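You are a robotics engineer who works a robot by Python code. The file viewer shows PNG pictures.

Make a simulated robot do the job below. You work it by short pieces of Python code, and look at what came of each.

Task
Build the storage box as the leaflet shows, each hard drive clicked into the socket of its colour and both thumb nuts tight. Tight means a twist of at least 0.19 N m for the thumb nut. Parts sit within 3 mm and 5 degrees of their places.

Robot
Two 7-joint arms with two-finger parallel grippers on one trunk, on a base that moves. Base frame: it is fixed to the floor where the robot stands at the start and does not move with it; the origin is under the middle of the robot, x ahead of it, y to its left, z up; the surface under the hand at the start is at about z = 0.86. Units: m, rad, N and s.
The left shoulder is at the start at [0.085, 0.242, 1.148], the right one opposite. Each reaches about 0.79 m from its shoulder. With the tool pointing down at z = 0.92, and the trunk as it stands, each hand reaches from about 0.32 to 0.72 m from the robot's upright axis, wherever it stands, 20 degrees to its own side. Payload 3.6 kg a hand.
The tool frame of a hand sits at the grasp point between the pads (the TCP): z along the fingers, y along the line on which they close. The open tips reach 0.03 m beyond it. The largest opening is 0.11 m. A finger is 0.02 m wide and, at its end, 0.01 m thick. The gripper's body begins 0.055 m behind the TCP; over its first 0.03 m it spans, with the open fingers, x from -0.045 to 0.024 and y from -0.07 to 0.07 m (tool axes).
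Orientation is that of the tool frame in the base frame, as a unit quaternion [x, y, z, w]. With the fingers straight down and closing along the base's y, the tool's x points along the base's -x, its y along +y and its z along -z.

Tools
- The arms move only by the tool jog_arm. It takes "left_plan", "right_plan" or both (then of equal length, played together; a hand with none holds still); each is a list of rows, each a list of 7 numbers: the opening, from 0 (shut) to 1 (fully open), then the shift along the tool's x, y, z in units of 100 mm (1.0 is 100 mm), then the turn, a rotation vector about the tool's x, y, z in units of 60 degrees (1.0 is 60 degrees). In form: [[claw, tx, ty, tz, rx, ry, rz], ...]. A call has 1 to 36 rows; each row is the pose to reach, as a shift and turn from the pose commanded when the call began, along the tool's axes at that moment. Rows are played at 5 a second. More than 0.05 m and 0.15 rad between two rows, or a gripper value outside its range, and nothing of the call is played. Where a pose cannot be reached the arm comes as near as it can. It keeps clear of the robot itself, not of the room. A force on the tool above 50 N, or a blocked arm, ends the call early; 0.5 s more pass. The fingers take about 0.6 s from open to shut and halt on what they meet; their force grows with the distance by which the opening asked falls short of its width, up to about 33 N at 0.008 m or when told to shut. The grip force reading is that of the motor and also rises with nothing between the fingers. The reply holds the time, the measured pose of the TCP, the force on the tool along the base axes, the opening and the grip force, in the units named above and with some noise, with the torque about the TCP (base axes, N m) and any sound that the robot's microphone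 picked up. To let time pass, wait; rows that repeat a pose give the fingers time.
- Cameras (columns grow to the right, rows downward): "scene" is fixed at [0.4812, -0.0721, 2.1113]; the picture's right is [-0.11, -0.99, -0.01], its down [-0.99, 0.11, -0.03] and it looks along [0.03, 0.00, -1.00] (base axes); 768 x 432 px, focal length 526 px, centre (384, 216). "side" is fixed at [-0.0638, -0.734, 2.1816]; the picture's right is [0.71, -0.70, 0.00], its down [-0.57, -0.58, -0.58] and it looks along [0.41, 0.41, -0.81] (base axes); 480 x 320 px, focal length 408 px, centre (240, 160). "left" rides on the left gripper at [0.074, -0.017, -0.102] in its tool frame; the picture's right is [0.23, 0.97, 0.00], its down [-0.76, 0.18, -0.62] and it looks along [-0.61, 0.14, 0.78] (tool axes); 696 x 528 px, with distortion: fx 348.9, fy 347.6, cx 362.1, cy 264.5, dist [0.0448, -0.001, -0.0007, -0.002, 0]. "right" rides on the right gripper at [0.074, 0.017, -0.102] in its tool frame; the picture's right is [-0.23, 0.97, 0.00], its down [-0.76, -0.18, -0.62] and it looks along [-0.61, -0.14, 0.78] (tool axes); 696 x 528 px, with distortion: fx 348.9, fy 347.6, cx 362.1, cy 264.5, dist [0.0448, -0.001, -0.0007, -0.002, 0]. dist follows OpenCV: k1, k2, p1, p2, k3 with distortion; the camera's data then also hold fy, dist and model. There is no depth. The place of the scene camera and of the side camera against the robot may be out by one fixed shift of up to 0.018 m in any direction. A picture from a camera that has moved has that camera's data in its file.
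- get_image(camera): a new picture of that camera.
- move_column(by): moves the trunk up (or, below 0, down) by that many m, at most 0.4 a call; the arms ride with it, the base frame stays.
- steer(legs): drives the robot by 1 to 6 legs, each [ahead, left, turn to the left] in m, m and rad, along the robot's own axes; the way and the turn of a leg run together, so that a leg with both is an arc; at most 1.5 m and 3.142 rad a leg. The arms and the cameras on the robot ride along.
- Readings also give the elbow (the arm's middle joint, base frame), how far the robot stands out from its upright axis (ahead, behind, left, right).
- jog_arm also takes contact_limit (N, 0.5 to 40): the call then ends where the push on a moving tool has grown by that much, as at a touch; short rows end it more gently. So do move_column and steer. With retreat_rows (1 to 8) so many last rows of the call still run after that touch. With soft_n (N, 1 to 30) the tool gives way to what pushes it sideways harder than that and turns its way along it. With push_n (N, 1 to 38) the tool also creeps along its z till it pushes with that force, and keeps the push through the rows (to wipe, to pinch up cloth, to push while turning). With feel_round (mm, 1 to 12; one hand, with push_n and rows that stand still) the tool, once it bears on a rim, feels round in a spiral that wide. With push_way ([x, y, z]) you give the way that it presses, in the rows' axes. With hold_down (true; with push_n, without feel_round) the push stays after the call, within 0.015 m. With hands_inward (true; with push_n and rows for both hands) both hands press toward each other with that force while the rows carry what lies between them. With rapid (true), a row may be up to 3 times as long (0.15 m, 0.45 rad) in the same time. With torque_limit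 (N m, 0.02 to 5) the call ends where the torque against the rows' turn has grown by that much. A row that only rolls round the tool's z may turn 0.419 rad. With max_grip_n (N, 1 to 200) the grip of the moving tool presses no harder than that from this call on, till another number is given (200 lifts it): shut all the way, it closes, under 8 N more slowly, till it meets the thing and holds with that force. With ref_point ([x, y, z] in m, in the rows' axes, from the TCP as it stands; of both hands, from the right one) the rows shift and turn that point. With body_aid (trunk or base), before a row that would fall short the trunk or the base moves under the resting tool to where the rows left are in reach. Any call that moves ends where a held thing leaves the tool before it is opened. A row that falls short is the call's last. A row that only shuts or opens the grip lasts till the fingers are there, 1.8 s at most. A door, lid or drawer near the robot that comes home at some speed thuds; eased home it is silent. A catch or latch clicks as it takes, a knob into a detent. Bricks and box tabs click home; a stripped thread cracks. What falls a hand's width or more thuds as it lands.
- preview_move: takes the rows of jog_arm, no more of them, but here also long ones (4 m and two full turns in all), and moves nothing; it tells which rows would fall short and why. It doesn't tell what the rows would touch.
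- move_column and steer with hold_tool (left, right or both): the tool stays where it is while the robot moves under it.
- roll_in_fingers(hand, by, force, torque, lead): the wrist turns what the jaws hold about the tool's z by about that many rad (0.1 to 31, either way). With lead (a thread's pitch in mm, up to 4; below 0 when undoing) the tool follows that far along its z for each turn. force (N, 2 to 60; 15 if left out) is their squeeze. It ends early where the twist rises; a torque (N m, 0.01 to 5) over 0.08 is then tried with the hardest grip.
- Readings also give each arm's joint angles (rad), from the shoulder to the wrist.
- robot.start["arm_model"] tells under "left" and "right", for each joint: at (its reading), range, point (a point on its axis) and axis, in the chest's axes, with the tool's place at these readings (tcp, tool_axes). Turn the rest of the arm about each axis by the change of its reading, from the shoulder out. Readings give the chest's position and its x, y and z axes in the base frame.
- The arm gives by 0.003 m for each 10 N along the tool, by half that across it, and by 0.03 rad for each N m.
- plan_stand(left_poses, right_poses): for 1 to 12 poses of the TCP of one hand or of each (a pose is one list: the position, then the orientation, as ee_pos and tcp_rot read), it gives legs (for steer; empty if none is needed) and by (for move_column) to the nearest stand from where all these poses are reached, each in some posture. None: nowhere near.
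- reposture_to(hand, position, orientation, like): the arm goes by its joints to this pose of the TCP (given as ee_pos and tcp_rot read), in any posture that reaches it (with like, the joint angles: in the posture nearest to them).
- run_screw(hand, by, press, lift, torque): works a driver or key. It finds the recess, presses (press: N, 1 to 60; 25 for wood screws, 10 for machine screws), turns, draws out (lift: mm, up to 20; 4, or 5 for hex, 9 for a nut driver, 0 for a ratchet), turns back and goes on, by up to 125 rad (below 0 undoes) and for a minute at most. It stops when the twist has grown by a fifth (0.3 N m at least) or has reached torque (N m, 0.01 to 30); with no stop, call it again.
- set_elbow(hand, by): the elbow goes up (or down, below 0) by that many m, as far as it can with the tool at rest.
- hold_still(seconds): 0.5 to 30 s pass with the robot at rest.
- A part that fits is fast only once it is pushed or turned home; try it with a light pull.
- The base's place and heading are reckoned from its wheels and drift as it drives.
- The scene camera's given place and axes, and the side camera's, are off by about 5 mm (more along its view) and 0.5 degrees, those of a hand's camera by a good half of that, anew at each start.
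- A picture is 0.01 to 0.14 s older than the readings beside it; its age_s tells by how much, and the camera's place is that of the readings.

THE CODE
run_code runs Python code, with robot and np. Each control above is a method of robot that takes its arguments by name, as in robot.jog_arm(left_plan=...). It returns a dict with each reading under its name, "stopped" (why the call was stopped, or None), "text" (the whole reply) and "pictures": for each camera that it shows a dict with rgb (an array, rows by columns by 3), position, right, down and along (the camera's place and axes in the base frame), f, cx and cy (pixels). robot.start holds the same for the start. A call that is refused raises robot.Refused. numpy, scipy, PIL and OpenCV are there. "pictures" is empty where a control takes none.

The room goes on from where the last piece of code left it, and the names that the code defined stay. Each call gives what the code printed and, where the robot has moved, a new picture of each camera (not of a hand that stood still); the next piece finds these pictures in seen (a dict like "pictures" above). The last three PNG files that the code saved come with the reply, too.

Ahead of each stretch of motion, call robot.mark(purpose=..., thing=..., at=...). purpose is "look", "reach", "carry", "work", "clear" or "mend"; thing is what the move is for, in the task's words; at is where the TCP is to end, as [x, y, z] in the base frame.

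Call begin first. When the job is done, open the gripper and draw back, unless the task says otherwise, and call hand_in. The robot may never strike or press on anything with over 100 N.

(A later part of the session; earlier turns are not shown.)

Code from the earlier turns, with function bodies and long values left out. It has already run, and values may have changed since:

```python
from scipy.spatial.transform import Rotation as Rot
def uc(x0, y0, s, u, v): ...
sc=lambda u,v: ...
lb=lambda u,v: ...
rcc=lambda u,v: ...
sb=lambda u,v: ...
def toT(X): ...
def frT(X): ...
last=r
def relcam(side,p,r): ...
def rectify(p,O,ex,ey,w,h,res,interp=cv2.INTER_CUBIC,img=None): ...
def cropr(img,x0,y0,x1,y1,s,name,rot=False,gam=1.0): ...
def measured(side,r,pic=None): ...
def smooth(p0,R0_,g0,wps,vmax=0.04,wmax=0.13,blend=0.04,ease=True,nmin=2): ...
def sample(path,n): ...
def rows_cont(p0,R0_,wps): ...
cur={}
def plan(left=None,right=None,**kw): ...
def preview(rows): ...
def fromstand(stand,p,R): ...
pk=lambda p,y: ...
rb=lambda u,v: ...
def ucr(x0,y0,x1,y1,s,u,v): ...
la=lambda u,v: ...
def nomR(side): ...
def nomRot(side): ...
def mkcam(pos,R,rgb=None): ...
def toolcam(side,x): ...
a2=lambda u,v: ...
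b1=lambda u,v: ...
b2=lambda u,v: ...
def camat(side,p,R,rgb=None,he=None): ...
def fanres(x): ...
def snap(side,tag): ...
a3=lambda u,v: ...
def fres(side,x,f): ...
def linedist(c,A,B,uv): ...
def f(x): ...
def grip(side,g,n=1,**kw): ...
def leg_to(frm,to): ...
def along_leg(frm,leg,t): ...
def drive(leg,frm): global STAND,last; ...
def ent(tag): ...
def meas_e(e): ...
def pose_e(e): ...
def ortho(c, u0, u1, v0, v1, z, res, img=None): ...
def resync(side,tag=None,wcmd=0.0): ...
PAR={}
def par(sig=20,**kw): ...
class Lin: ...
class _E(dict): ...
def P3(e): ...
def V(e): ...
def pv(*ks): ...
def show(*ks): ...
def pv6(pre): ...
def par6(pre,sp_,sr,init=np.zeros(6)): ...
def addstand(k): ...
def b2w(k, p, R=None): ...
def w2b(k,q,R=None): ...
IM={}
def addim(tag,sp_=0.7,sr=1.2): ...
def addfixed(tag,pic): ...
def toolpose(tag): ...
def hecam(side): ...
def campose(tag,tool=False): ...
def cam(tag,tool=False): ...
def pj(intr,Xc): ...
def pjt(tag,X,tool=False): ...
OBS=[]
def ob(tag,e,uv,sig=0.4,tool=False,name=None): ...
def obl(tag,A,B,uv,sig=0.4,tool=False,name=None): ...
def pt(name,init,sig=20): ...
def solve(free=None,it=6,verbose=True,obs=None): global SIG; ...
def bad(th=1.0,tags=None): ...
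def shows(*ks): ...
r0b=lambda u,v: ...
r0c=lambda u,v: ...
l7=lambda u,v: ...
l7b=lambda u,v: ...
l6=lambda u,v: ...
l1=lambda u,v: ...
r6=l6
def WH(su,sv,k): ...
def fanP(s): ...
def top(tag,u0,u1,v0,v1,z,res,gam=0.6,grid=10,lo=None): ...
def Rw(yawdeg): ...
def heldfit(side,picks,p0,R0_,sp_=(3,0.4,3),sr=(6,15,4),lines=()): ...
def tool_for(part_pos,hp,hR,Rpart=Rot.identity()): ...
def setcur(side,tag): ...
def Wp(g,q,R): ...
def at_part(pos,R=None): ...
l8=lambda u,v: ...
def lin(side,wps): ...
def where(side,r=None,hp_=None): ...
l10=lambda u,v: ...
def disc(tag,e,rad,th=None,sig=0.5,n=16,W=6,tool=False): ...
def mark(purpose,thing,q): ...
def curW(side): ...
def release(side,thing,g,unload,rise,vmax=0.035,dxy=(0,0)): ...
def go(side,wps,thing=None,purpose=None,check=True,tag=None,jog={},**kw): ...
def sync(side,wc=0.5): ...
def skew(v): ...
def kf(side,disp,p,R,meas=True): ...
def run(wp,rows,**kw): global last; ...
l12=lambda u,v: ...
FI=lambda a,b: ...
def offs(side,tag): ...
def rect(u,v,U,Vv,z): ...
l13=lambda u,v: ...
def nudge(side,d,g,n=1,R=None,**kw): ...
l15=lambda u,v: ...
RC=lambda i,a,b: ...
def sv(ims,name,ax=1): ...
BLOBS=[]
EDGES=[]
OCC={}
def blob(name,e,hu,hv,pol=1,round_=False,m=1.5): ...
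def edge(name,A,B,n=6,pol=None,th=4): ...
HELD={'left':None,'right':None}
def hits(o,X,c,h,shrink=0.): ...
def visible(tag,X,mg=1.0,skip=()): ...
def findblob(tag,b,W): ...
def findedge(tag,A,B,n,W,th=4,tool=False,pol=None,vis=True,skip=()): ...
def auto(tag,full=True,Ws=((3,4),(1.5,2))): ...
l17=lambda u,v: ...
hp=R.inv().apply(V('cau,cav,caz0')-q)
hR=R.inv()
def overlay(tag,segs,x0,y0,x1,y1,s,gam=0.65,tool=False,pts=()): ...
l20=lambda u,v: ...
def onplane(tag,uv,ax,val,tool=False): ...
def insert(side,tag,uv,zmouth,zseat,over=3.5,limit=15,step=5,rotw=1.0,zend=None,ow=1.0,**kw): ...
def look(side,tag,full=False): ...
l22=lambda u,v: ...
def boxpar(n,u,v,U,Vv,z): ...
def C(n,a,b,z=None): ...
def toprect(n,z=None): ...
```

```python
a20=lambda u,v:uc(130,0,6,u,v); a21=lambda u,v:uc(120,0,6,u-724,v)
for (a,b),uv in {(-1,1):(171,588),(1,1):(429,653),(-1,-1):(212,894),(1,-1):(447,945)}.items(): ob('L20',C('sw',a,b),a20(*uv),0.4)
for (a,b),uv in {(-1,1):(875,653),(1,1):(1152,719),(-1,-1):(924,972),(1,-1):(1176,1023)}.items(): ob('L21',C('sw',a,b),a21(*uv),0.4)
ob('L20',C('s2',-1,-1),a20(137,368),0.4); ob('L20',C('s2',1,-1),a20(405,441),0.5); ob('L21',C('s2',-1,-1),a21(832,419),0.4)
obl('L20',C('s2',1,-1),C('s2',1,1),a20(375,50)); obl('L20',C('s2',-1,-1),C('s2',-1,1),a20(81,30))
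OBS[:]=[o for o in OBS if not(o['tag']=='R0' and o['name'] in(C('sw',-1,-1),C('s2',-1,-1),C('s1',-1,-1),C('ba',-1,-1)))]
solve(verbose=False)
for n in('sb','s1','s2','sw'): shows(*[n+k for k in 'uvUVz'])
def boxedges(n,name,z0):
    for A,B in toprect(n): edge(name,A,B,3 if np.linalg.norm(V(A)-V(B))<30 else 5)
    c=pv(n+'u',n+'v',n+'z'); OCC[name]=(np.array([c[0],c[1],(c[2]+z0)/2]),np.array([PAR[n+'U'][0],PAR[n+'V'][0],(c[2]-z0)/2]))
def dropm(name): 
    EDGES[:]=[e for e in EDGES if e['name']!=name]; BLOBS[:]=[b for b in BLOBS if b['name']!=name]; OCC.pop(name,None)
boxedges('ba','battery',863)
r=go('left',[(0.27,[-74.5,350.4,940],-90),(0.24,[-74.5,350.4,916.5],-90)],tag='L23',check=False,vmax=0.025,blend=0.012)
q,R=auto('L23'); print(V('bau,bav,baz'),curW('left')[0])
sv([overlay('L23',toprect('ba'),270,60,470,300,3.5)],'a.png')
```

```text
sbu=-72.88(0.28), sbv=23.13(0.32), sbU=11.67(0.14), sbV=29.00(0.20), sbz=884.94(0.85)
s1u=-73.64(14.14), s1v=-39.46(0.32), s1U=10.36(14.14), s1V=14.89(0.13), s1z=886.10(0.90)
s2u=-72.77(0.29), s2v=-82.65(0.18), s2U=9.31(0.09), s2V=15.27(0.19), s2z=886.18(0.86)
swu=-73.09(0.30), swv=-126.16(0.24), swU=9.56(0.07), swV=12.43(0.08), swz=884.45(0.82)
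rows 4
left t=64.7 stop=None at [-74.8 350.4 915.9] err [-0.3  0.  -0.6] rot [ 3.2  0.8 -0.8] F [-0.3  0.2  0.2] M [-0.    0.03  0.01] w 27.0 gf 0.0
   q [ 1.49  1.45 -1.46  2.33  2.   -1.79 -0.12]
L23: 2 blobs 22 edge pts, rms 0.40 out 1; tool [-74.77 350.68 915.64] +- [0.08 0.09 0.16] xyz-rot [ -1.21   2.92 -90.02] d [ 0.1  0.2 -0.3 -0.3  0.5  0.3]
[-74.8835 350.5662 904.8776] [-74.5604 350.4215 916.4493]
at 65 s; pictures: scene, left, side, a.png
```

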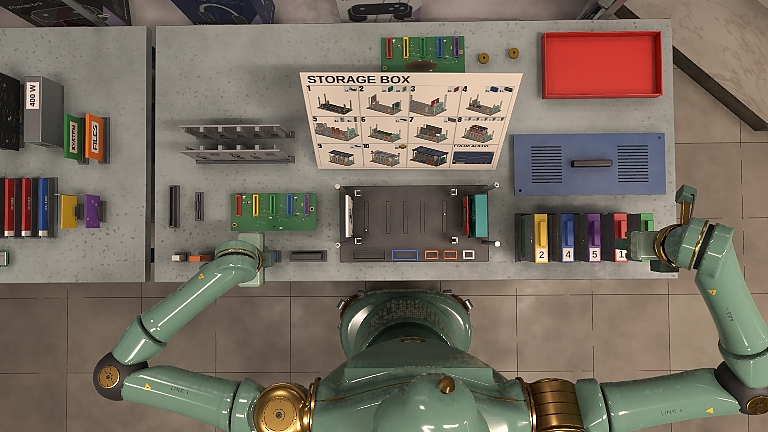

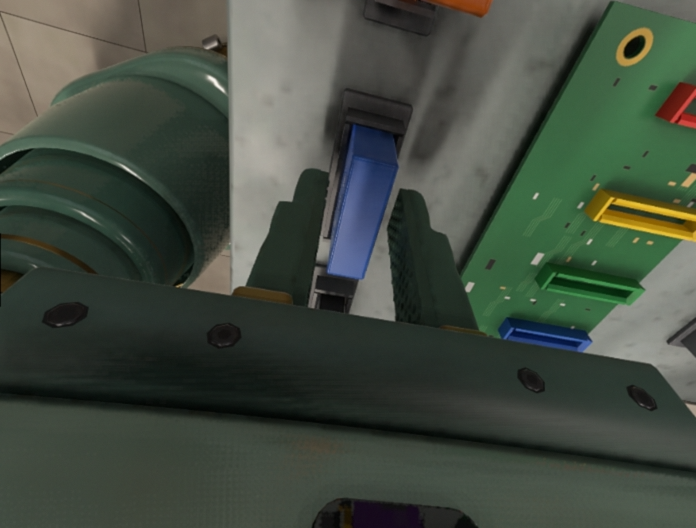

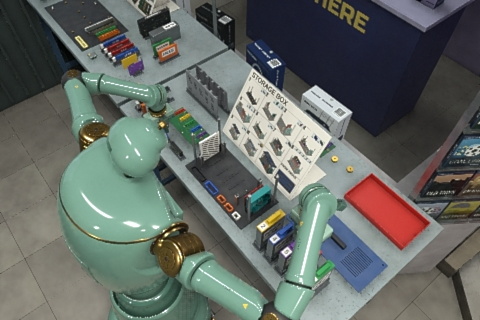

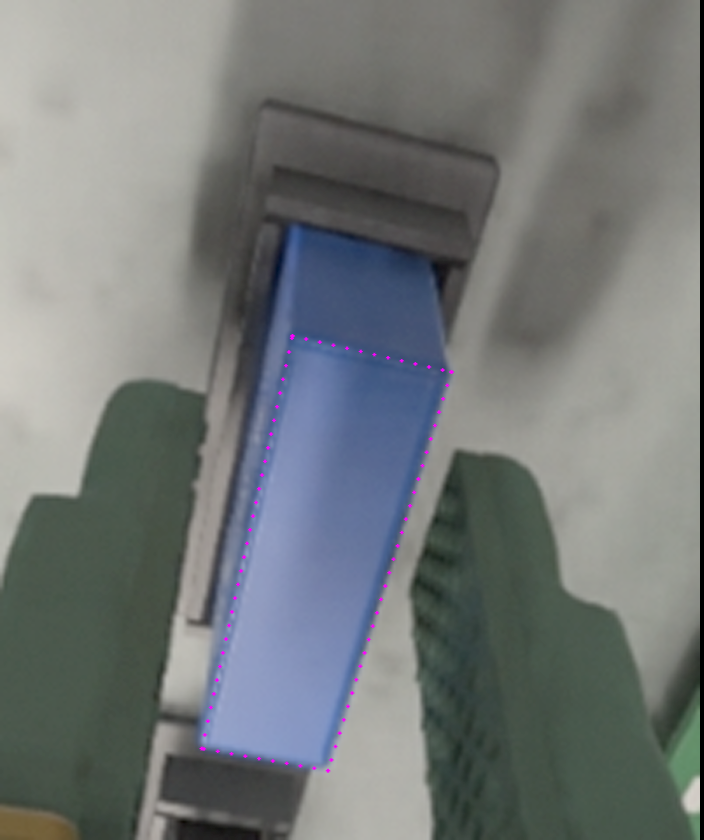

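```python
def grab(side,tag,origin,name,boxes,d=(0,0,0),pre=None,wrange=None,**kw):
    global hp,hR
    q,R=curW(side); q=q+np.array(d,float); w=[Wp(0.0,q,R)]
    if np.linalg.norm(d)>0.3: w=[Wp(pre if pre is not None else cur[side]['g'],q,R)]+w
    r=run(*lin(side,w),**kw); snap(side,tag); addim(tag); q,R=auto(tag,full=False)
    hp=R.inv().apply(V(origin)-q); hR=R.inv(); print('  in hand',hp.round(2),((Rw(np.round(np.degrees((R*Rw(0).inv()).as_rotvec()[2])/90)*90).inv()*R).as_rotvec()*1000).round(1))
    dropm(name); HELD[side]=(hp,hR,boxes)
    ok=(wrange is None or wrange[0]<r[side+'_width']*1000<wrange[1]) and np.linalg.norm(r[side+'_wrist_force'])<7
    return ok
def pbox(n,z0): 
    h=(PAR[n+'z'][0]-z0)/2; return [((0,0,h),(PAR[n+'U'][0],PAR[n+'V'][0],h))]
def tpos(pos,Rpart=Rot.identity()): return tool_for(pos,hp,hR,Rpart)
def heldsegs(tag,boxes=None):
    q,R=toolpose(tag); p_,R_,bx=IM[tag]['held']; out=[]
    for c,h in (boxes or bx):
        c=np.array(c,float); h=np.array(h,float); f=lambda s:q+R.apply(p_+R_.apply(c+h*s))
        cs=[(-1,-1),(-1,1),(1,1),(1,-1)]
        for i in range(4):
            a,b=cs[i],cs[(i+1)%4]; out+=[(f((*a,-1)),f((*b,-1))),(f((*a,1)),f((*b,1)))]
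    return out
def sockedges(n,name):
    for A,B in toprect(n): edge(name,A,B,4)
if grab('left','L24','bau,bav,863','battery',pbox('ba',863),wrange=(13,17)):
    q,R=curW('left'); qt,Rt_=tpos([-72.9,23.1,890]); mark('carry','battery',qt-[0,0,18])
    r=go('left',[(0,q+[0,0,45],R),(0,[-100,260,1022],-90),(0,[-100,125,1022],-90),(0,qt+[0,0,45],Rt_),(0,qt,Rt_)],tag='L25',blend=[0.025,0.05,0.04,0.02])
    q,R=auto('L25'); print('part',q+R.apply(hp),(R*hR).as_rotvec()*1000,curW('left')[0],toT(last['left_elbow']))
    sv([overlay('L25',toprect('sb')+toprect('s1')+heldsegs('L25'),270,60,470,300,5)],'a.png')
```

```text
left t=65.2 stop=None at [-75.3 350.4 915.4] err [-0.8  0.  -1. ] rot [ 3.   1.1 -1. ] F [ 0.3 -0.2  1.1] M [ 0.02 -0.05  0.01] w 14.9 gf 32.9
   q [ 1.49  1.45 -1.46  2.33  2.   -1.79 -0.12]
L24: 2 blobs 13 edge pts, rms 0.61 out 2; tool [-74.95 350.71 914.76] +- [0.14 0.09 0.21] xyz-rot [ -1.59   2.54 -90.06] d [ 0.4  0.3 -0.7 -0.7  0.4 -0. ]
  in hand [-0.27  0.15 51.76] [1.6 2.5 1. ]
rows 13
left t=68.2 stop=None at [-71.8  24.8 941.3] err [ 1.2  1.5 -0.4] rot [ 0.2 -2.1  0. ] F [-0.4 -0.3 -0.6] M [0.02 0.02 0.03] w 14.9 gf 33.3
   q [ 1.72  0.3  -1.59  2.09  2.14 -1.91  0.84]
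L25: 0 blobs 4 edge pts, rms 0.15 out 0; tool [-71.8   24.76 941.31] +- [0.53 0.7  0.52] xyz-rot [  0.49   2.68 -90.05] d [-0.  -0.  -0.  -0.1  0.   0.1]
part [-71.6296  24.6286 889.5471] [ 0.1302 -2.0713  0.1124] [-72.7661  23.4338 941.6655] [-0.0303  0.3119  1.1337]
at 68 s; pictures: scene, left, side, a.png
```

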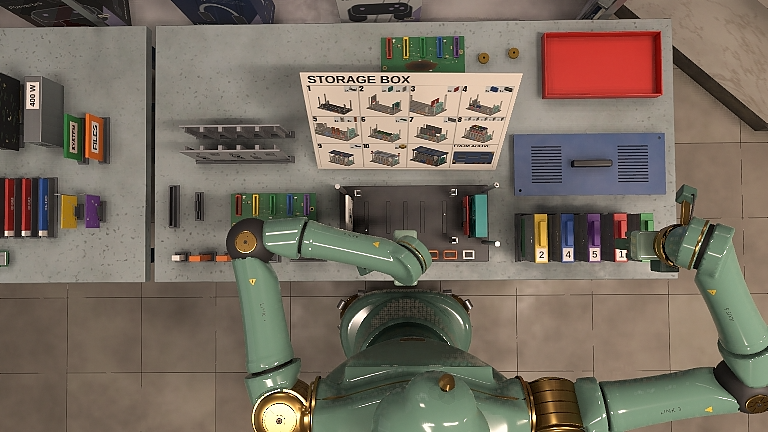

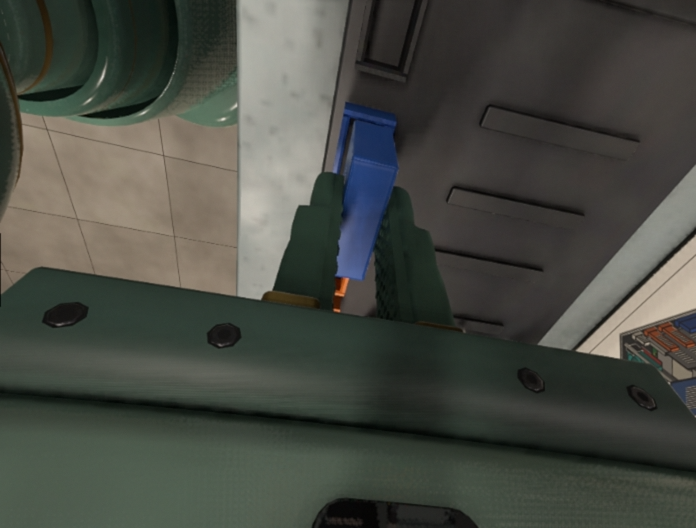

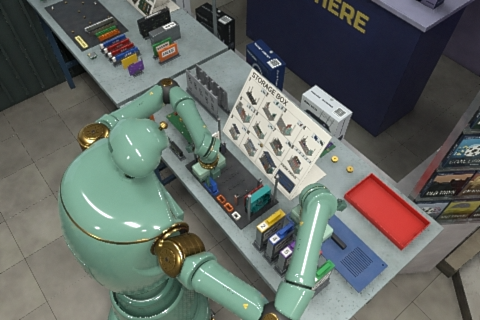

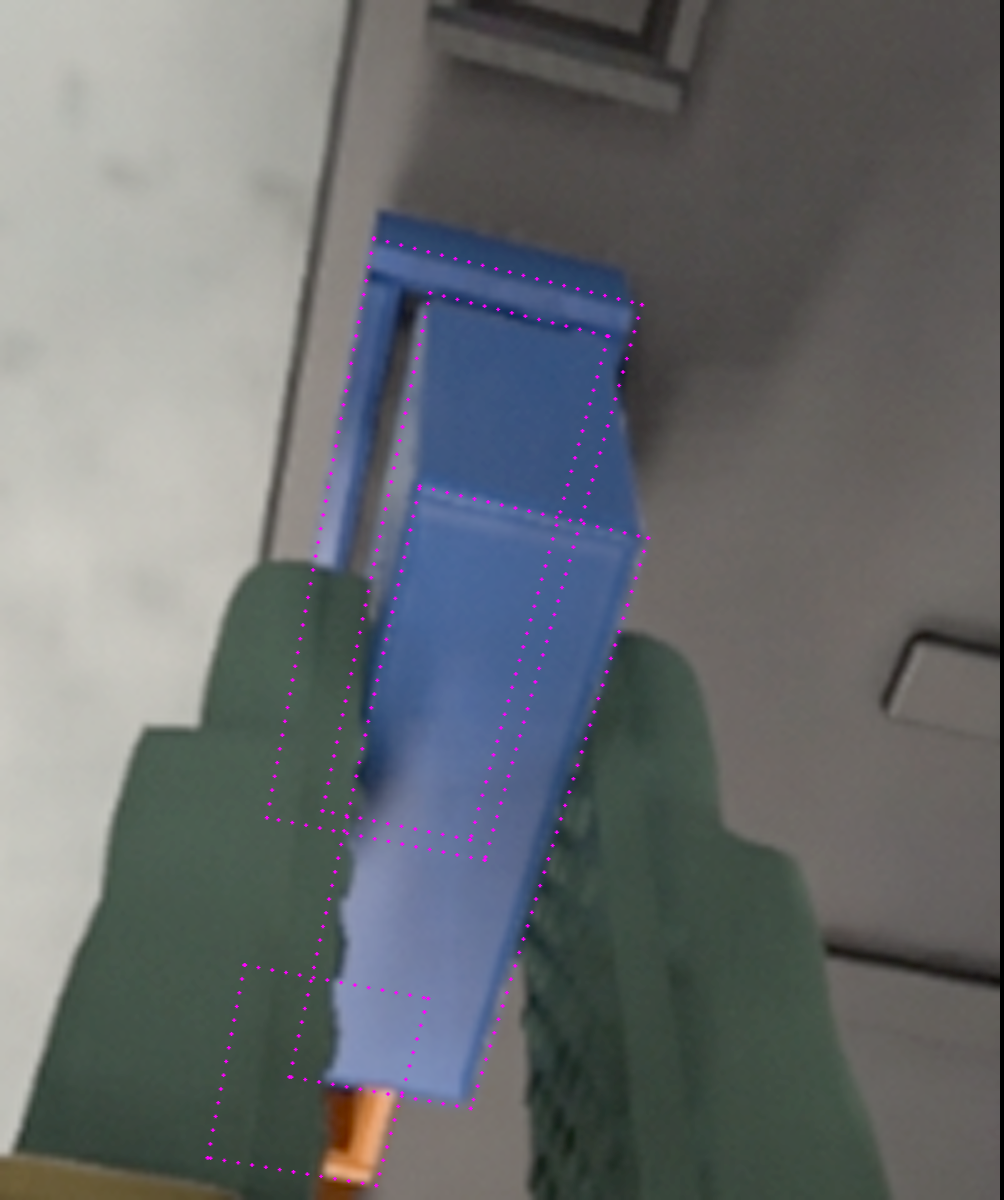

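```python
l25=lambda u,v:uc(270,60,5,u,v)
ob('L25',C('sb',-1,1),l25(372,243),0.4); ob('L25',C('sb',1,1),l25(635,308),0.4); obl('L25',C('sb',-1,-1),C('sb',-1,1),l25(314,560))
ob('L25',C('sd',-1,-1),l25(430,50),0.5); ob('L25',C('sd',1,-1),l25(684,111),0.5); ob('L25',C('s1',1,-1),l25(376,1184),0.6)
ob('L25',RC(2,-1,1),l25(922,640),0.6); ob('L25',RC(2,-1,-1),l25(890,714),0.6); ob('L25',RC(3,1,1),(638.5,141.5),0.8); ob('L25',RC(2,1,1),(583.5,214.5),0.8)
solve(verbose=False); bad(0.9,['L25'])
for n in('sb','sd'): shows(*[n+k for k in 'uvUVz'])
mark('work','battery',[-72.9,23.2,924])
r=insert('left','L25',pv('sbu','sbv'),885,872,ow=0.6)
look('left','L26')
sv([overlay('L26',toprect('sb')+toprect('sd')+heldsegs('L26'),270,60,470,300,3.5)],'a.png')
```

```text
[]
sbu=-72.99(0.26), sbv=22.96(0.21), sbU=11.59(0.09), sbV=28.95(0.18), sbz=885.04(0.78)
sdu=-72.51(0.29), sdv=104.67(0.51), sdU=10.35(0.13), sdV=37.67(0.49), sdz=885.05(0.87)
part now [-71.6  24.8 889.6] cmd-act [-1.  -1.5  0.3] turn [-0.1  2.1  0.5] rows 10
left t=70.4 stop=None at [-72.8  22.  923.7] err [ 0.8 -0.2  3.3] rot [ 5.4 -7.  -0.9] F [0.9 3.8 7.4] M [ 0.15 -0.02  0.02] w 14.9 gf 32.7
   q [ 1.68  0.29 -1.61  2.08  2.08 -1.89  0.84]
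  >> ['heard: snap']
L26: 0 blobs 4 edge pts, rms 0.22 out 0; tool [-72.97  22.02 923.54] +- [0.55 0.7  0.49] xyz-rot [  3.54   7.78 -90.07] d [-0.1  0.  -0.2 -0.1  0.1  0.1]
  part [-72.64  22.15 871.78] [ 5.2 -5.1 -0.3] cmd [-73.6  22.2 920.4]
at 70 s; pictures: scene, left, side, a.png
```

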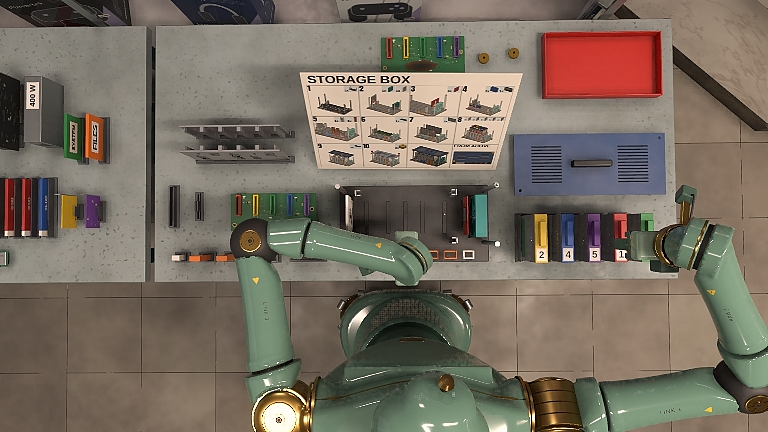

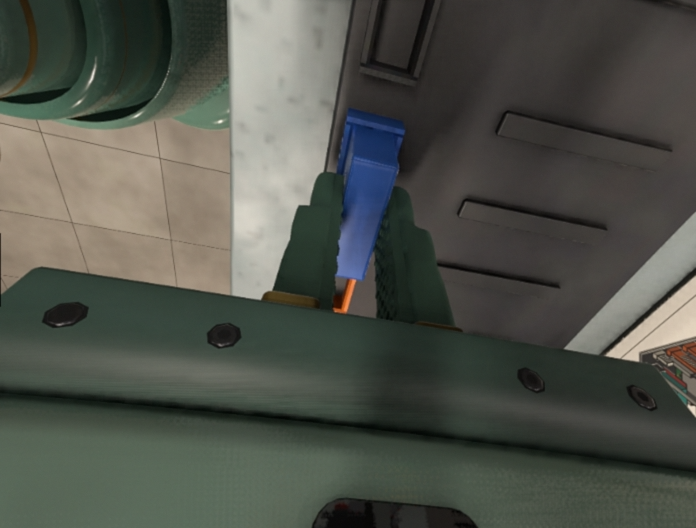

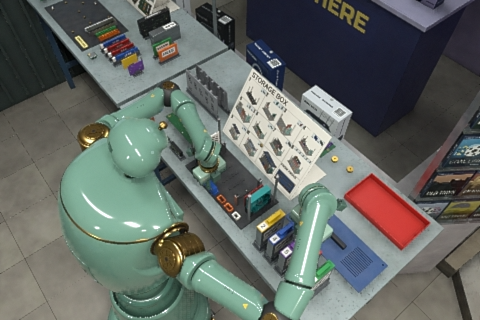

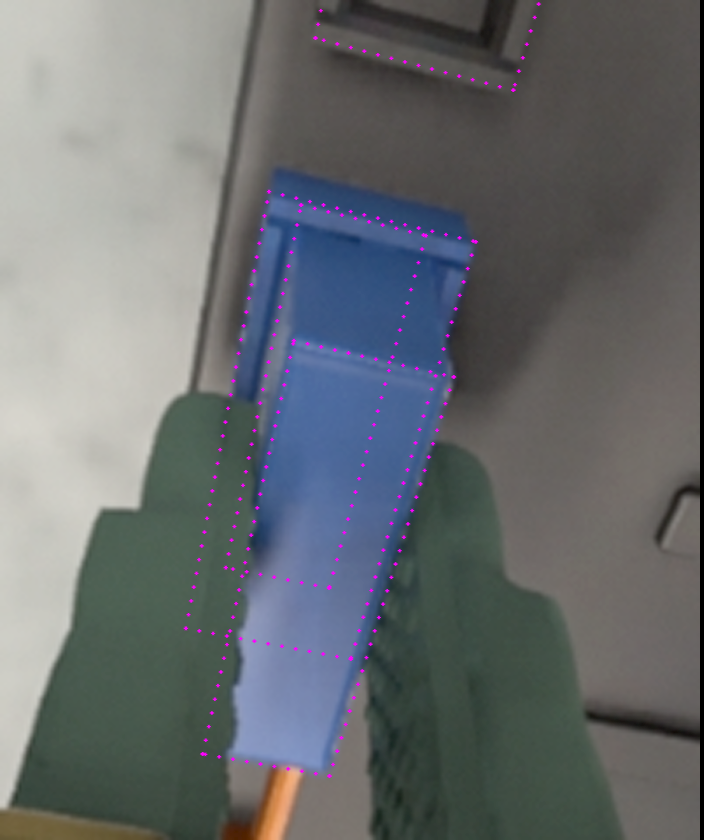

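```python
r=release('left','battery',0.25,3,35); HELD['left']=None
OCC['battery']=(np.array([-73,23,893.]),np.array([7.5,25.5,21.]))
boxedges('di','display',863)
r=go('left',[(0.24,[-95,50,1022],-90),(0.23,[-100,200,1022],-90),(0.22,[-75.2,250.7,985],-90),(0.22,[-75.2,250.7,913],-90)],'display','reach',tag='L27',blend=[0.035,0.03,0.03])
q,R=auto('L27'); print(V('diu,div,diz'),curW('left')[0])
sv([overlay('L27',toprect('di'),270,40,470,320,3.5)],'a.png')
```

```text
left t=72.1 stop=None at [-74.5  22.9 959.4] err [-0.9  0.8  1. ] rot [-4.4  2.5  0.1] F [ 0.6  0.3 -0.3] M [-0.01 -0.02  0.  ] w 27.8 gf 0.0
   q [ 1.76  0.3  -1.56  2.09  2.2  -1.92  0.85]
rows 11
left t=74.6 stop=None at [-75.3 252.5 913.7] err [-0.1  1.8  0.7] rot [0.7 1.2 0.3] F [ 0.1  0.1 -0.1] M [-0.01  0.02  0.  ] w 23.7 gf 0.2
   q [ 1.54  1.14 -1.49  2.41  2.02 -1.89  0.3 ]
L27: 2 blobs 19 edge pts, rms 0.55 out 2; tool [-75.95 253.03 913.71] +- [0.11 0.11 0.24] xyz-rot [ -0.97   0.56 -89.99] d [-0.6  0.5  0.  -0.1 -0.2 -0.1]
[-75.0761 250.5831 900.3617] [-75.2786 250.977  913.106 ]
at 75 s; pictures: scene, left, side, a.png
```

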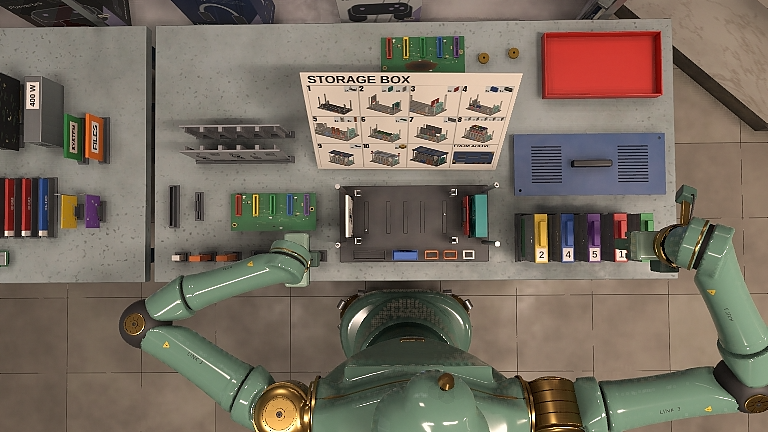

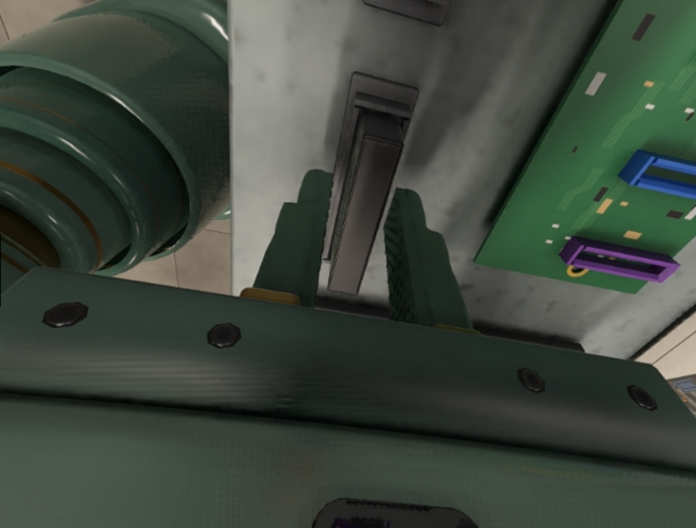

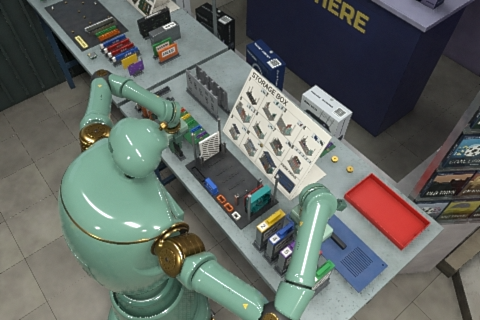

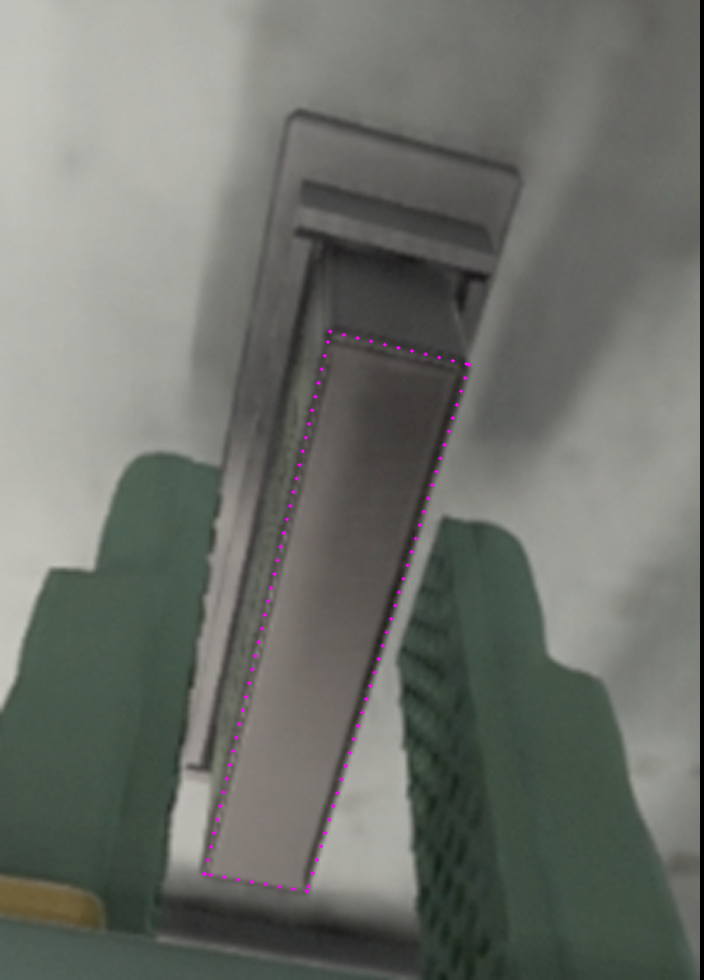

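```python
if grab('left','L28','diu,div,863','display',pbox('di',863),d=(0.7,-2.5,0),pre=0.17,wrange=(10,14)):
    q,R=curW('left'); qt,Rt_=tpos([-72.9,104.9,890]); mark('carry','display',qt-[0,0,18])
    r=go('left',[(0,q+[0,0,50],R),(0,[-98,215,1024],-90),(0,[-98,115,1024],-90),(0,qt+[0,0,45],Rt_),(0,qt,Rt_)],tag='L29',blend=[0.03,0.03,0.03,0.02])
    q,R=auto('L29'); print('part',q+R.apply(hp),(R*hR).as_rotvec()*1000,curW('left')[0],toT(last['left_elbow']))
    sv([overlay('L29',toprect('sd')+heldsegs('L29'),290,0,560,200,5.5,gam=0.5,pts=[b['e'] for b in BLOBS])],'a.png')
```

```text
left t=75.1 stop=None at [-74.6 250.4 913.7] err [0.  1.9 0.6] rot [2.5 2.8 0.3] F [-2.   4.6  2.5] M [ 0.09  0.08 -0.11] w 13.1 gf 32.9
   q [ 1.54  1.12 -1.5   2.4   2.03 -1.9   0.32]
L28: 2 blobs 16 edge pts, rms 0.78 out 2; tool [-74.62 250.3  913.85] +- [0.11 0.12 0.23] xyz-rot [ -3.06   2.07 -90.02] d [-0.1 -0.1  0.1 -0.6  0.1 -0.6]
  in hand [ 0.18 -0.3  50.85] [3.1 2.1 0.3]
rows 10
left t=77.7 stop=None at [-72.6 103.8 941.9] err [-0.1 -0.9  1. ] rot [-1.6 -2.6  1.4] F [ 0.2  0.1 -0.7] M [-0.    0.01  0.  ] w 13.0 gf 32.6
   q [ 1.67  0.58 -1.54  2.27  2.14 -1.95  0.76]
L29: 2 blobs 7 edge pts, rms 0.31 out 0; tool [-72.74 103.5  941.52] +- [0.19 0.12 0.31] xyz-rot [ -0.17  -0.07 -89.91] d [-0.1 -0.2 -0.3 -0.5 -0.3  0.4]
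part [-73.0575 103.6749 890.6749] [-2.1393 -2.8912  1.7964] [-72.5328 104.4459 940.9841] [-0.0615  0.3921  1.1259]
at 78 s; pictures: scene, left, side, a.png
```

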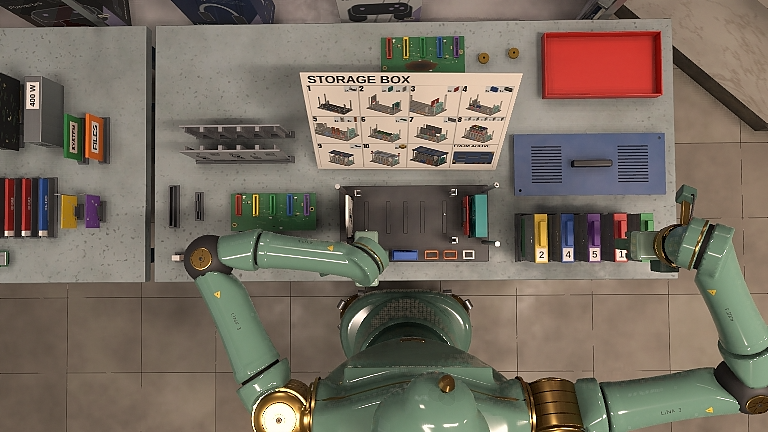

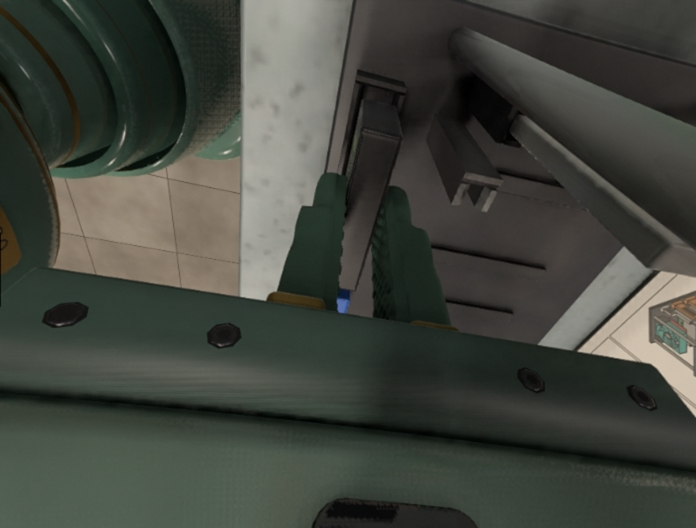

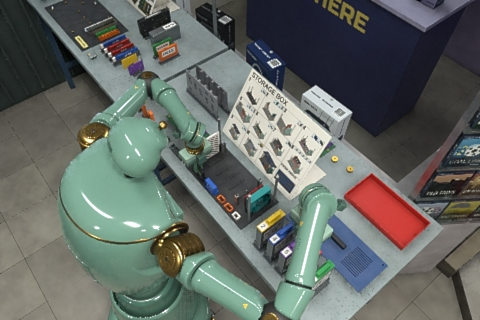

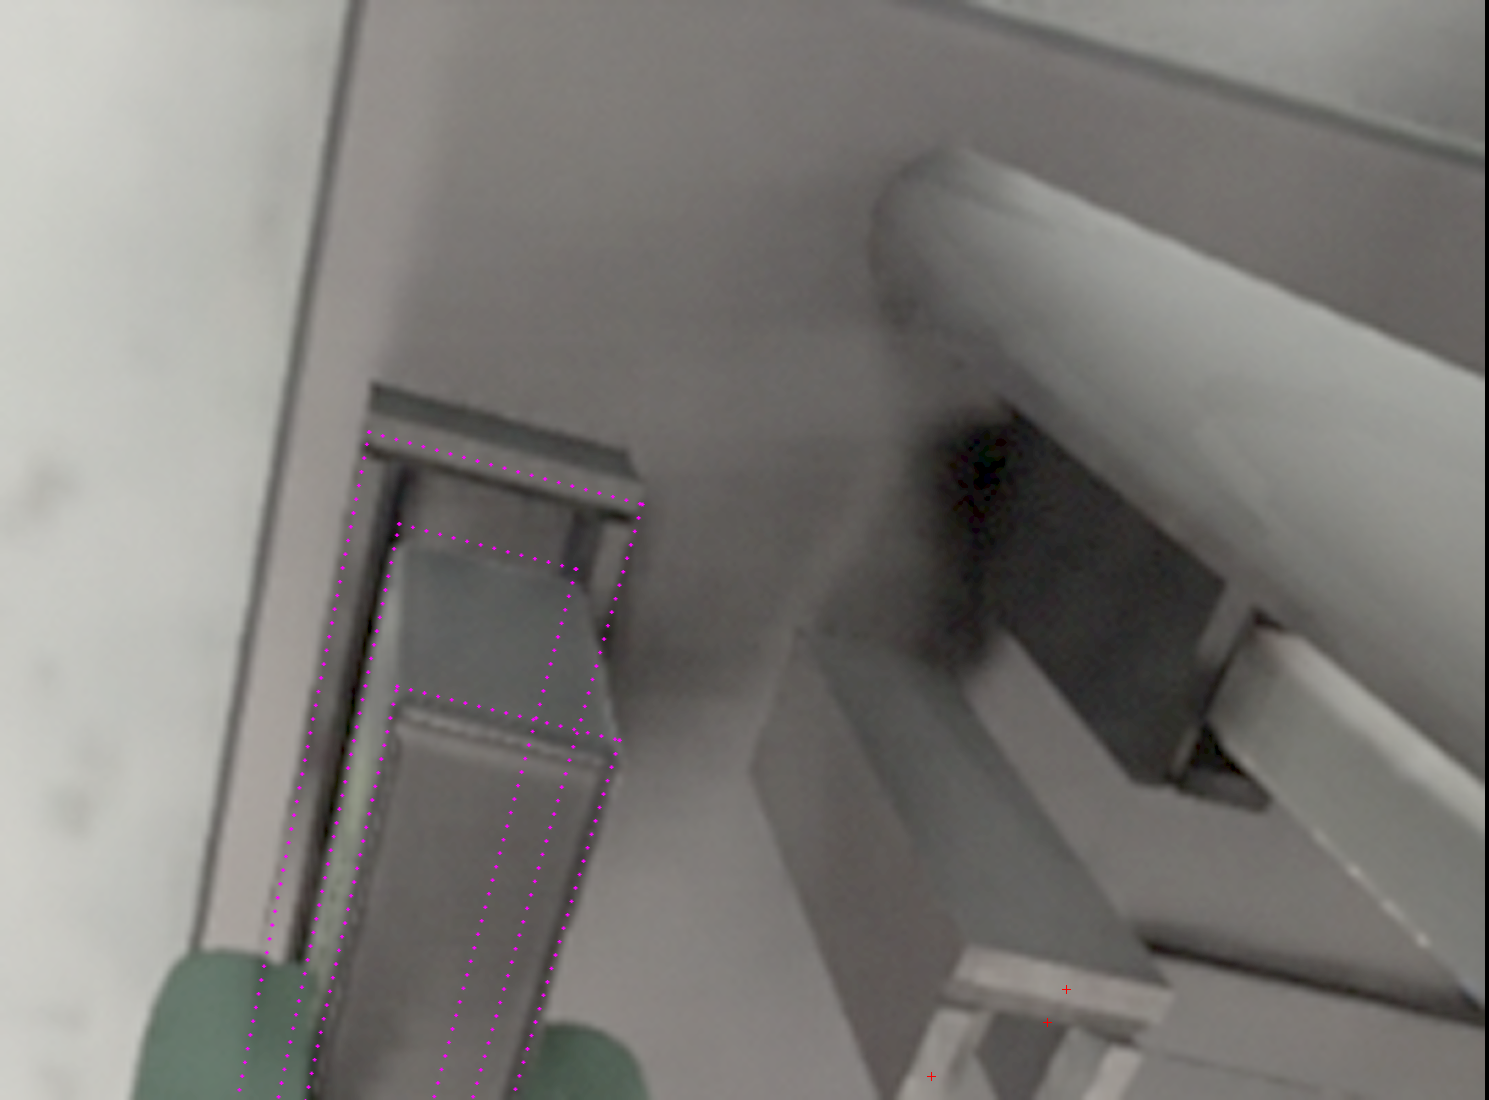

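```python
l29=lambda u,v:uc(290,0,5.5,u,v)
ob('L29',C('sd',-1,1),l29(369,417),0.4); ob('L29',C('sd',1,1),l29(645,487),0.4); obl('L29',C('sd',-1,-1),C('sd',-1,1),l29(260,945))
solve(verbose=False); bad(0.9,['L29']); shows(*['sd'+k for k in 'uvUVz'],'diV','diU','diz')
U_,V_,H_=6.5,PAR['diV'][0],PAR['diz'][0]-863
cropr(IM['L29']['rgb'],320,90,420,310,5,'a.png',False,0.5)
hp,hR=heldfit('left',[((-U_,V_,H_),l29(396,704)),((U_,V_,H_),l29(622,758)),((-U_,V_,0),l29(399,538)),((U_,V_,0),l29(583,585))],hp,hR,sp_=(2,0.4,0.7),sr=(4,15,4))
q,R=toolpose('L29'); print(q+R.apply(hp),(R*hR).as_rotvec()*1000)
```

```text
[]
sdu=-72.63(0.27), sdv=105.08(0.18), sdU=10.41(0.09), sdV=38.13(0.15), sdz=884.97(0.86), diV=34.43(0.18), diU=6.65(0.07), diz=900.39(0.81)
held d [-0.64  0.25 -1.15 -1.96 -1.12  0.77] res [ 0.7  0.1 -0.5 -0.   0.5  0.1 -1.2 -0.3]
[-72.6362 102.9826 891.674 ] [-3.2278 -4.9947  1.3006]
at 78 s; pictures: a.png
```

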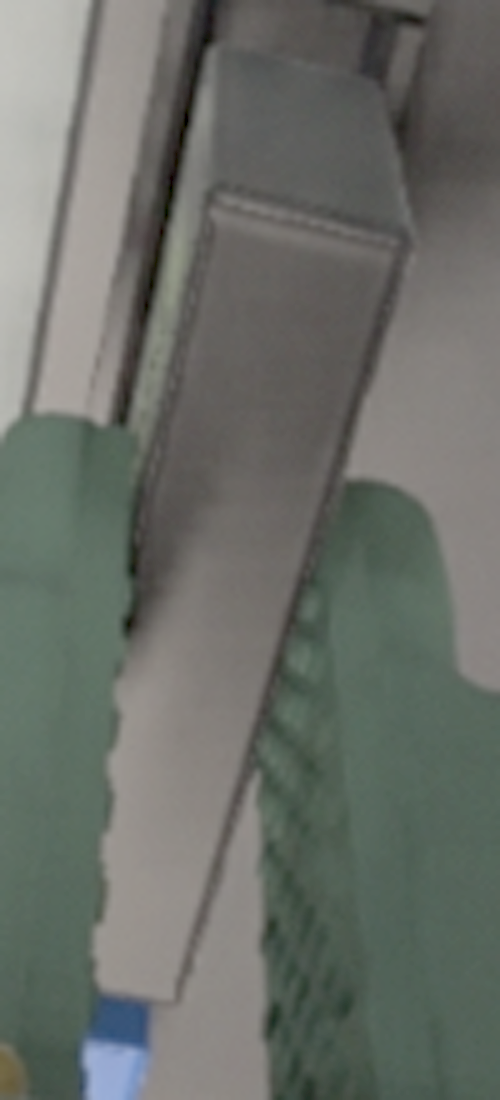

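```python
hp,hR=heldfit('left',[((-U_,V_,H_),l29(396,704)),((U_,V_,H_),l29(622,758)),((-U_,V_,0),l29(399,538)),((U_,V_,0),l29(583,585)),((U_,-V_,H_),uc(320,90,5,180,1004))],hp,hR,sp_=(2,0.4,1),sr=(4,15,4))
HELD['left']=(hp,hR,pbox('di',863))
mark('work','display',[-72.8,105.1,923])
r=insert('left','L29',(-72.75,105.1),885,872,ow=0.4,rotw=0.6)
look('left','L30')
```

```text
held d [-0.14  0.12  0.96 -1.21  3.25  0.56] res [ 0.8  0.1 -0.7 -0.   0.8 -0.  -1.1 -0.4 -0.   0.5]
part now [-72.5 102.8 890.7] cmd-act [ 0.1  1.  -0.4] turn [-0.   3.7 -0.4] rows 10
left t=79.9 stop=None at [-72.9 106.6 921.5] err [-0.3  0.5  2.5] rot [-3.2 -2.5 -0.2] F [-0.9  3.7  7.3] M [ 0.05  0.04 -0.04] w 13.0 gf 33.3
   q [ 1.61  0.58 -1.56  2.26  2.07 -1.94  0.74]
  >> ['heard: snap']
L30: 0 blobs 4 edge pts, rms 0.28 out 0; tool [-72.74 105.66 921.63] +- [0.57 0.13 0.51] xyz-rot [ -3.95  -1.48 -90.04] d [ 0.1 -0.9  0.1 -0.2 -0.1  0.2]
  part [-72.88 104.99 870.98] [-1.4 -2.3 -1.7] cmd [-72.6 106.1 919. ]
at 80 s; pictures: scene, left, side
```

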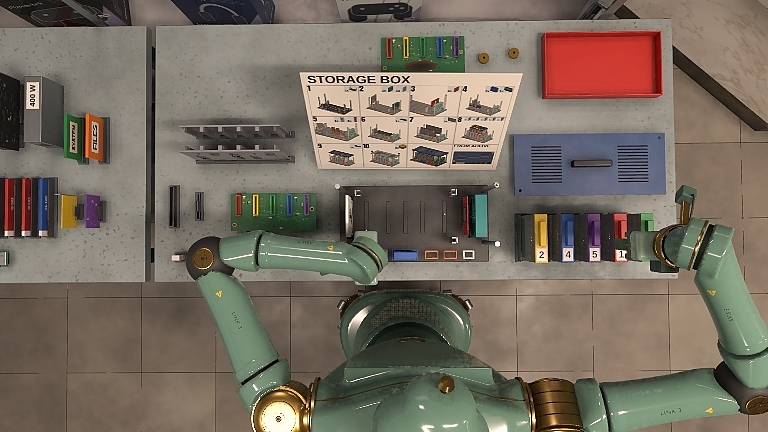

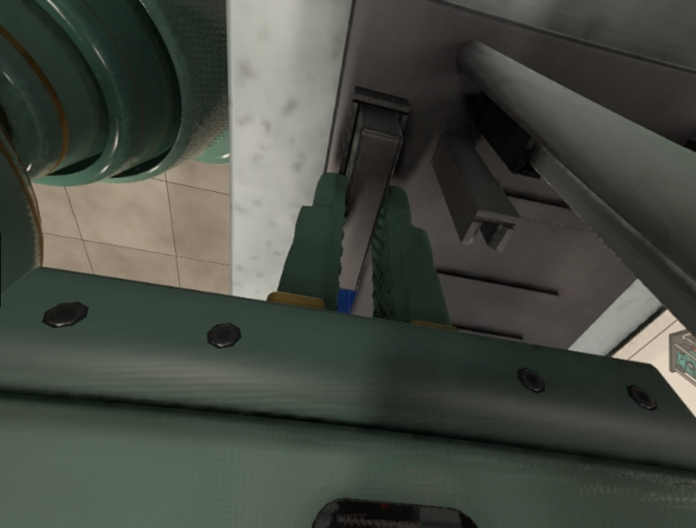

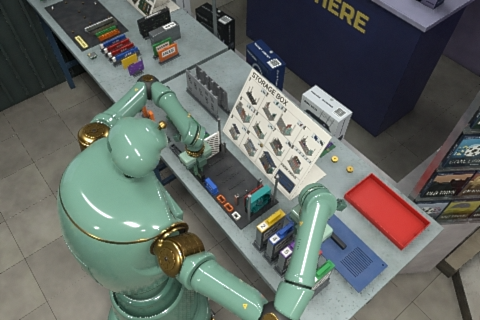

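```python
r=release('left','display',0.2,2,40); HELD['left']=None
OCC['display']=(np.array([-72.8,105.1,890.5]),np.array([6.5,34.5,18.7]))
Rtl=Rot.from_rotvec([-np.radians(15),0,0])*Rw(-90)
r=go('left',[(0.2,[-98,110,1024],-90),(0.22,[-98,260,1024],-90),(0.22,[-74,556,1020],Rtl),(0.22,[-74.5,555.5,921],Rtl)],'white module','reach',tag='L31',blend=[0.03,0.05,0.04])
q,R=auto('L31'); print(V('wtu,wtv,wtz'),curW('left')[0])
sv([overlay('L31',toprect('wt')+toprect('o2'),280,60,460,320,4.5)],'a.png')
```

```text
left t=81.8 stop=None at [-73.2 104.7 960.8] err [-0.6 -1.4 -0.2] rot [-3.  -2.2  0.9] F [ 0.2 -0.1 -0.1] M [0.02 0.   0.01] w 21.6 gf 0.1
   q [ 1.73  0.58 -1.54  2.27  2.21 -1.95  0.76]
rows 17
left t=85.6 stop=None at [-72.9 554.2 921.3] err [ 1.6 -1.3  0.3] rot [ 3.6  0.5 -2.8] F [-0.5  0.2  0.1] M [ 0.01 -0.02  0.  ] w 24.0 gf 0.0
   q [ 1.6   1.71 -1.57  1.66  2.37 -1.72 -1.13]
L31: 0 blobs 0 edge pts, rms 0.00 out 0; tool [-73.   554.13 921.27] +- [0.7 0.7 0.7] xyz-rot [  -0.48 -258.18  -90.15] d [0. 0. 0. 0. 0. 0.]
[-73.9163 549.5353 906.3313] [-74.1927 555.2995 921.1301]
at 86 s; pictures: scene, left, side, a.png
```

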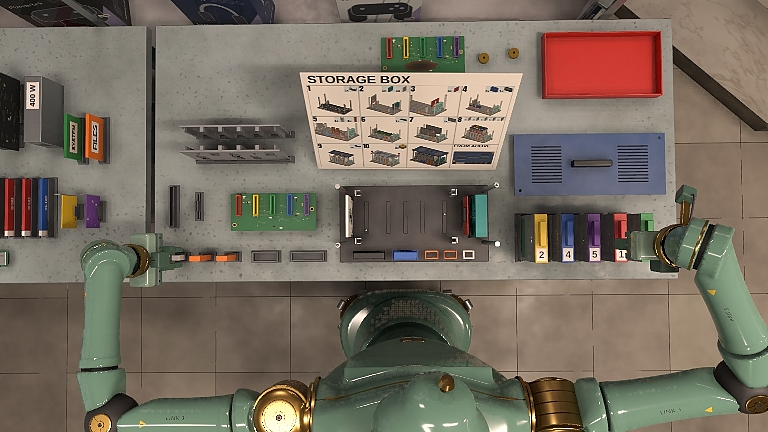

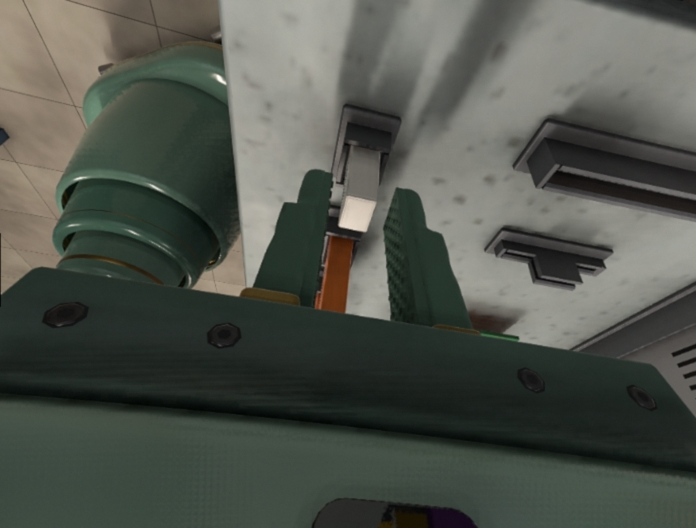

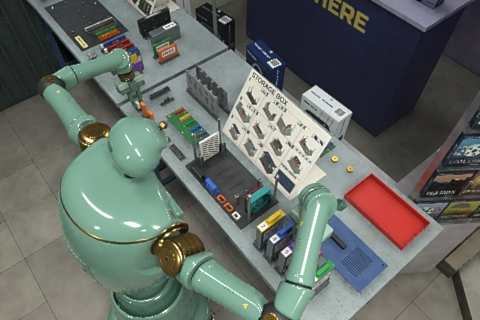

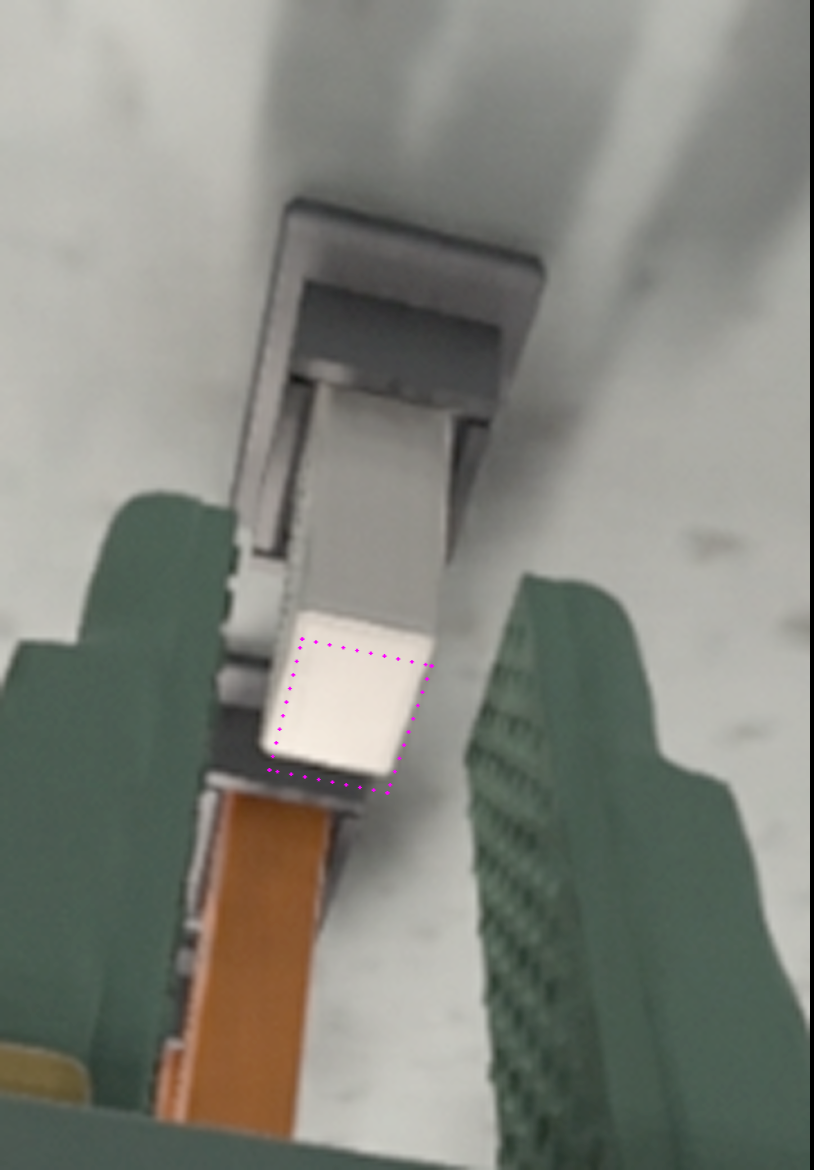

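```python
l31=lambda u,v:uc(280,60,4.5,u,v)
for (a,b),uv in {(-1,1):(298,609),(1,1):(438,638),(-1,-1):(260,750),(1,-1):(388,779)}.items(): ob('L31',C('wt',a,b),l31(*uv),0.5)
par(0.5,wtV=8.6); par(wbU=13,wbV=16)
ob('L31','wtu-wbU,wtv+wbV,fhz',l31(286,203),0.7); ob('L31','wtu+wbU,wtv+wbV,fhz',l31(548,268),0.7); ob('L17','wtu+wbU,wtv-wbV,fhz',l17(275,100),0.6); ob('L18','wtu+wbU,wtv-wbV,fhz',uc(100,0,2.5,126,130),0.6); ob('L17','wtu-wbU,wtv-wbV,fhz',l17(139,66),0.7)
ob('L0','wtu-wbU,wtv-wbV,fhz',lb(1260,490),0.7); ob('L0','wtu-wbU,wtv+wbV,fhz',lb(1360,523),0.7); ob('L0','wtu+wbU,wtv-wbV,fhz',lb(1222,555),0.7)
obl('L31',C('o2',-1,1,863),C('o2',-1,1),l31(187,1100),0.5); obl('L31',C('o2',1,1,863),C('o2',1,1),l31(297,1120),0.5)
par(2,wtV=8.6)
solve(verbose=False); bad(0.9,['L31','L17','L18']); shows(*['wt'+k for k in 'uvUVz'],'wbU','wbV','fhz',*['o2'+k for k in 'uvUVz']); print(toolpose('L31')[0],curW('left')[0])
```

```text
[('L17', 'bu-bU,bv+bV,zb', np.float64(-0.9)), ('L17', 'bu+bU,bv+bV,zb', np.float64(0.9)), ('L17', 'o2u+1*o2U,o2v+-1*o2V,o2z', np.float64(1.1)), ('L18', 'wtu+1*wtU,wtv+-1*wtV,wtz', np.float64(2.4)), ('L17', 'wtu+wbU,wtv-wbV,fhz', np.float64(1.1)), ('L17', 'wtu-wbU,wtv-wbV,fhz', np.float64(0.9)), ('L17', 'wtu-wbU,wtv-wbV,fhz', np.float64(-1.0))]
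wtu=-74.52(0.39), wtv=550.15(0.35), wtU=5.69(0.08), wtV=8.79(0.14), wtz=904.98(0.74), wbU=12.25(0.14), wbV=17.81(0.20), fhz=863.07(0.80), o2u=-74.52(0.37), o2v=490.39(0.35), o2U=5.67(0.14), o2V=11.58(0.15), o2z=945.95(0.72)
[-73.183  553.4641 921.2365] [-74.2193 555.3183 921.1301]
at 86 s; pictures: none, as the robot has not moved
```

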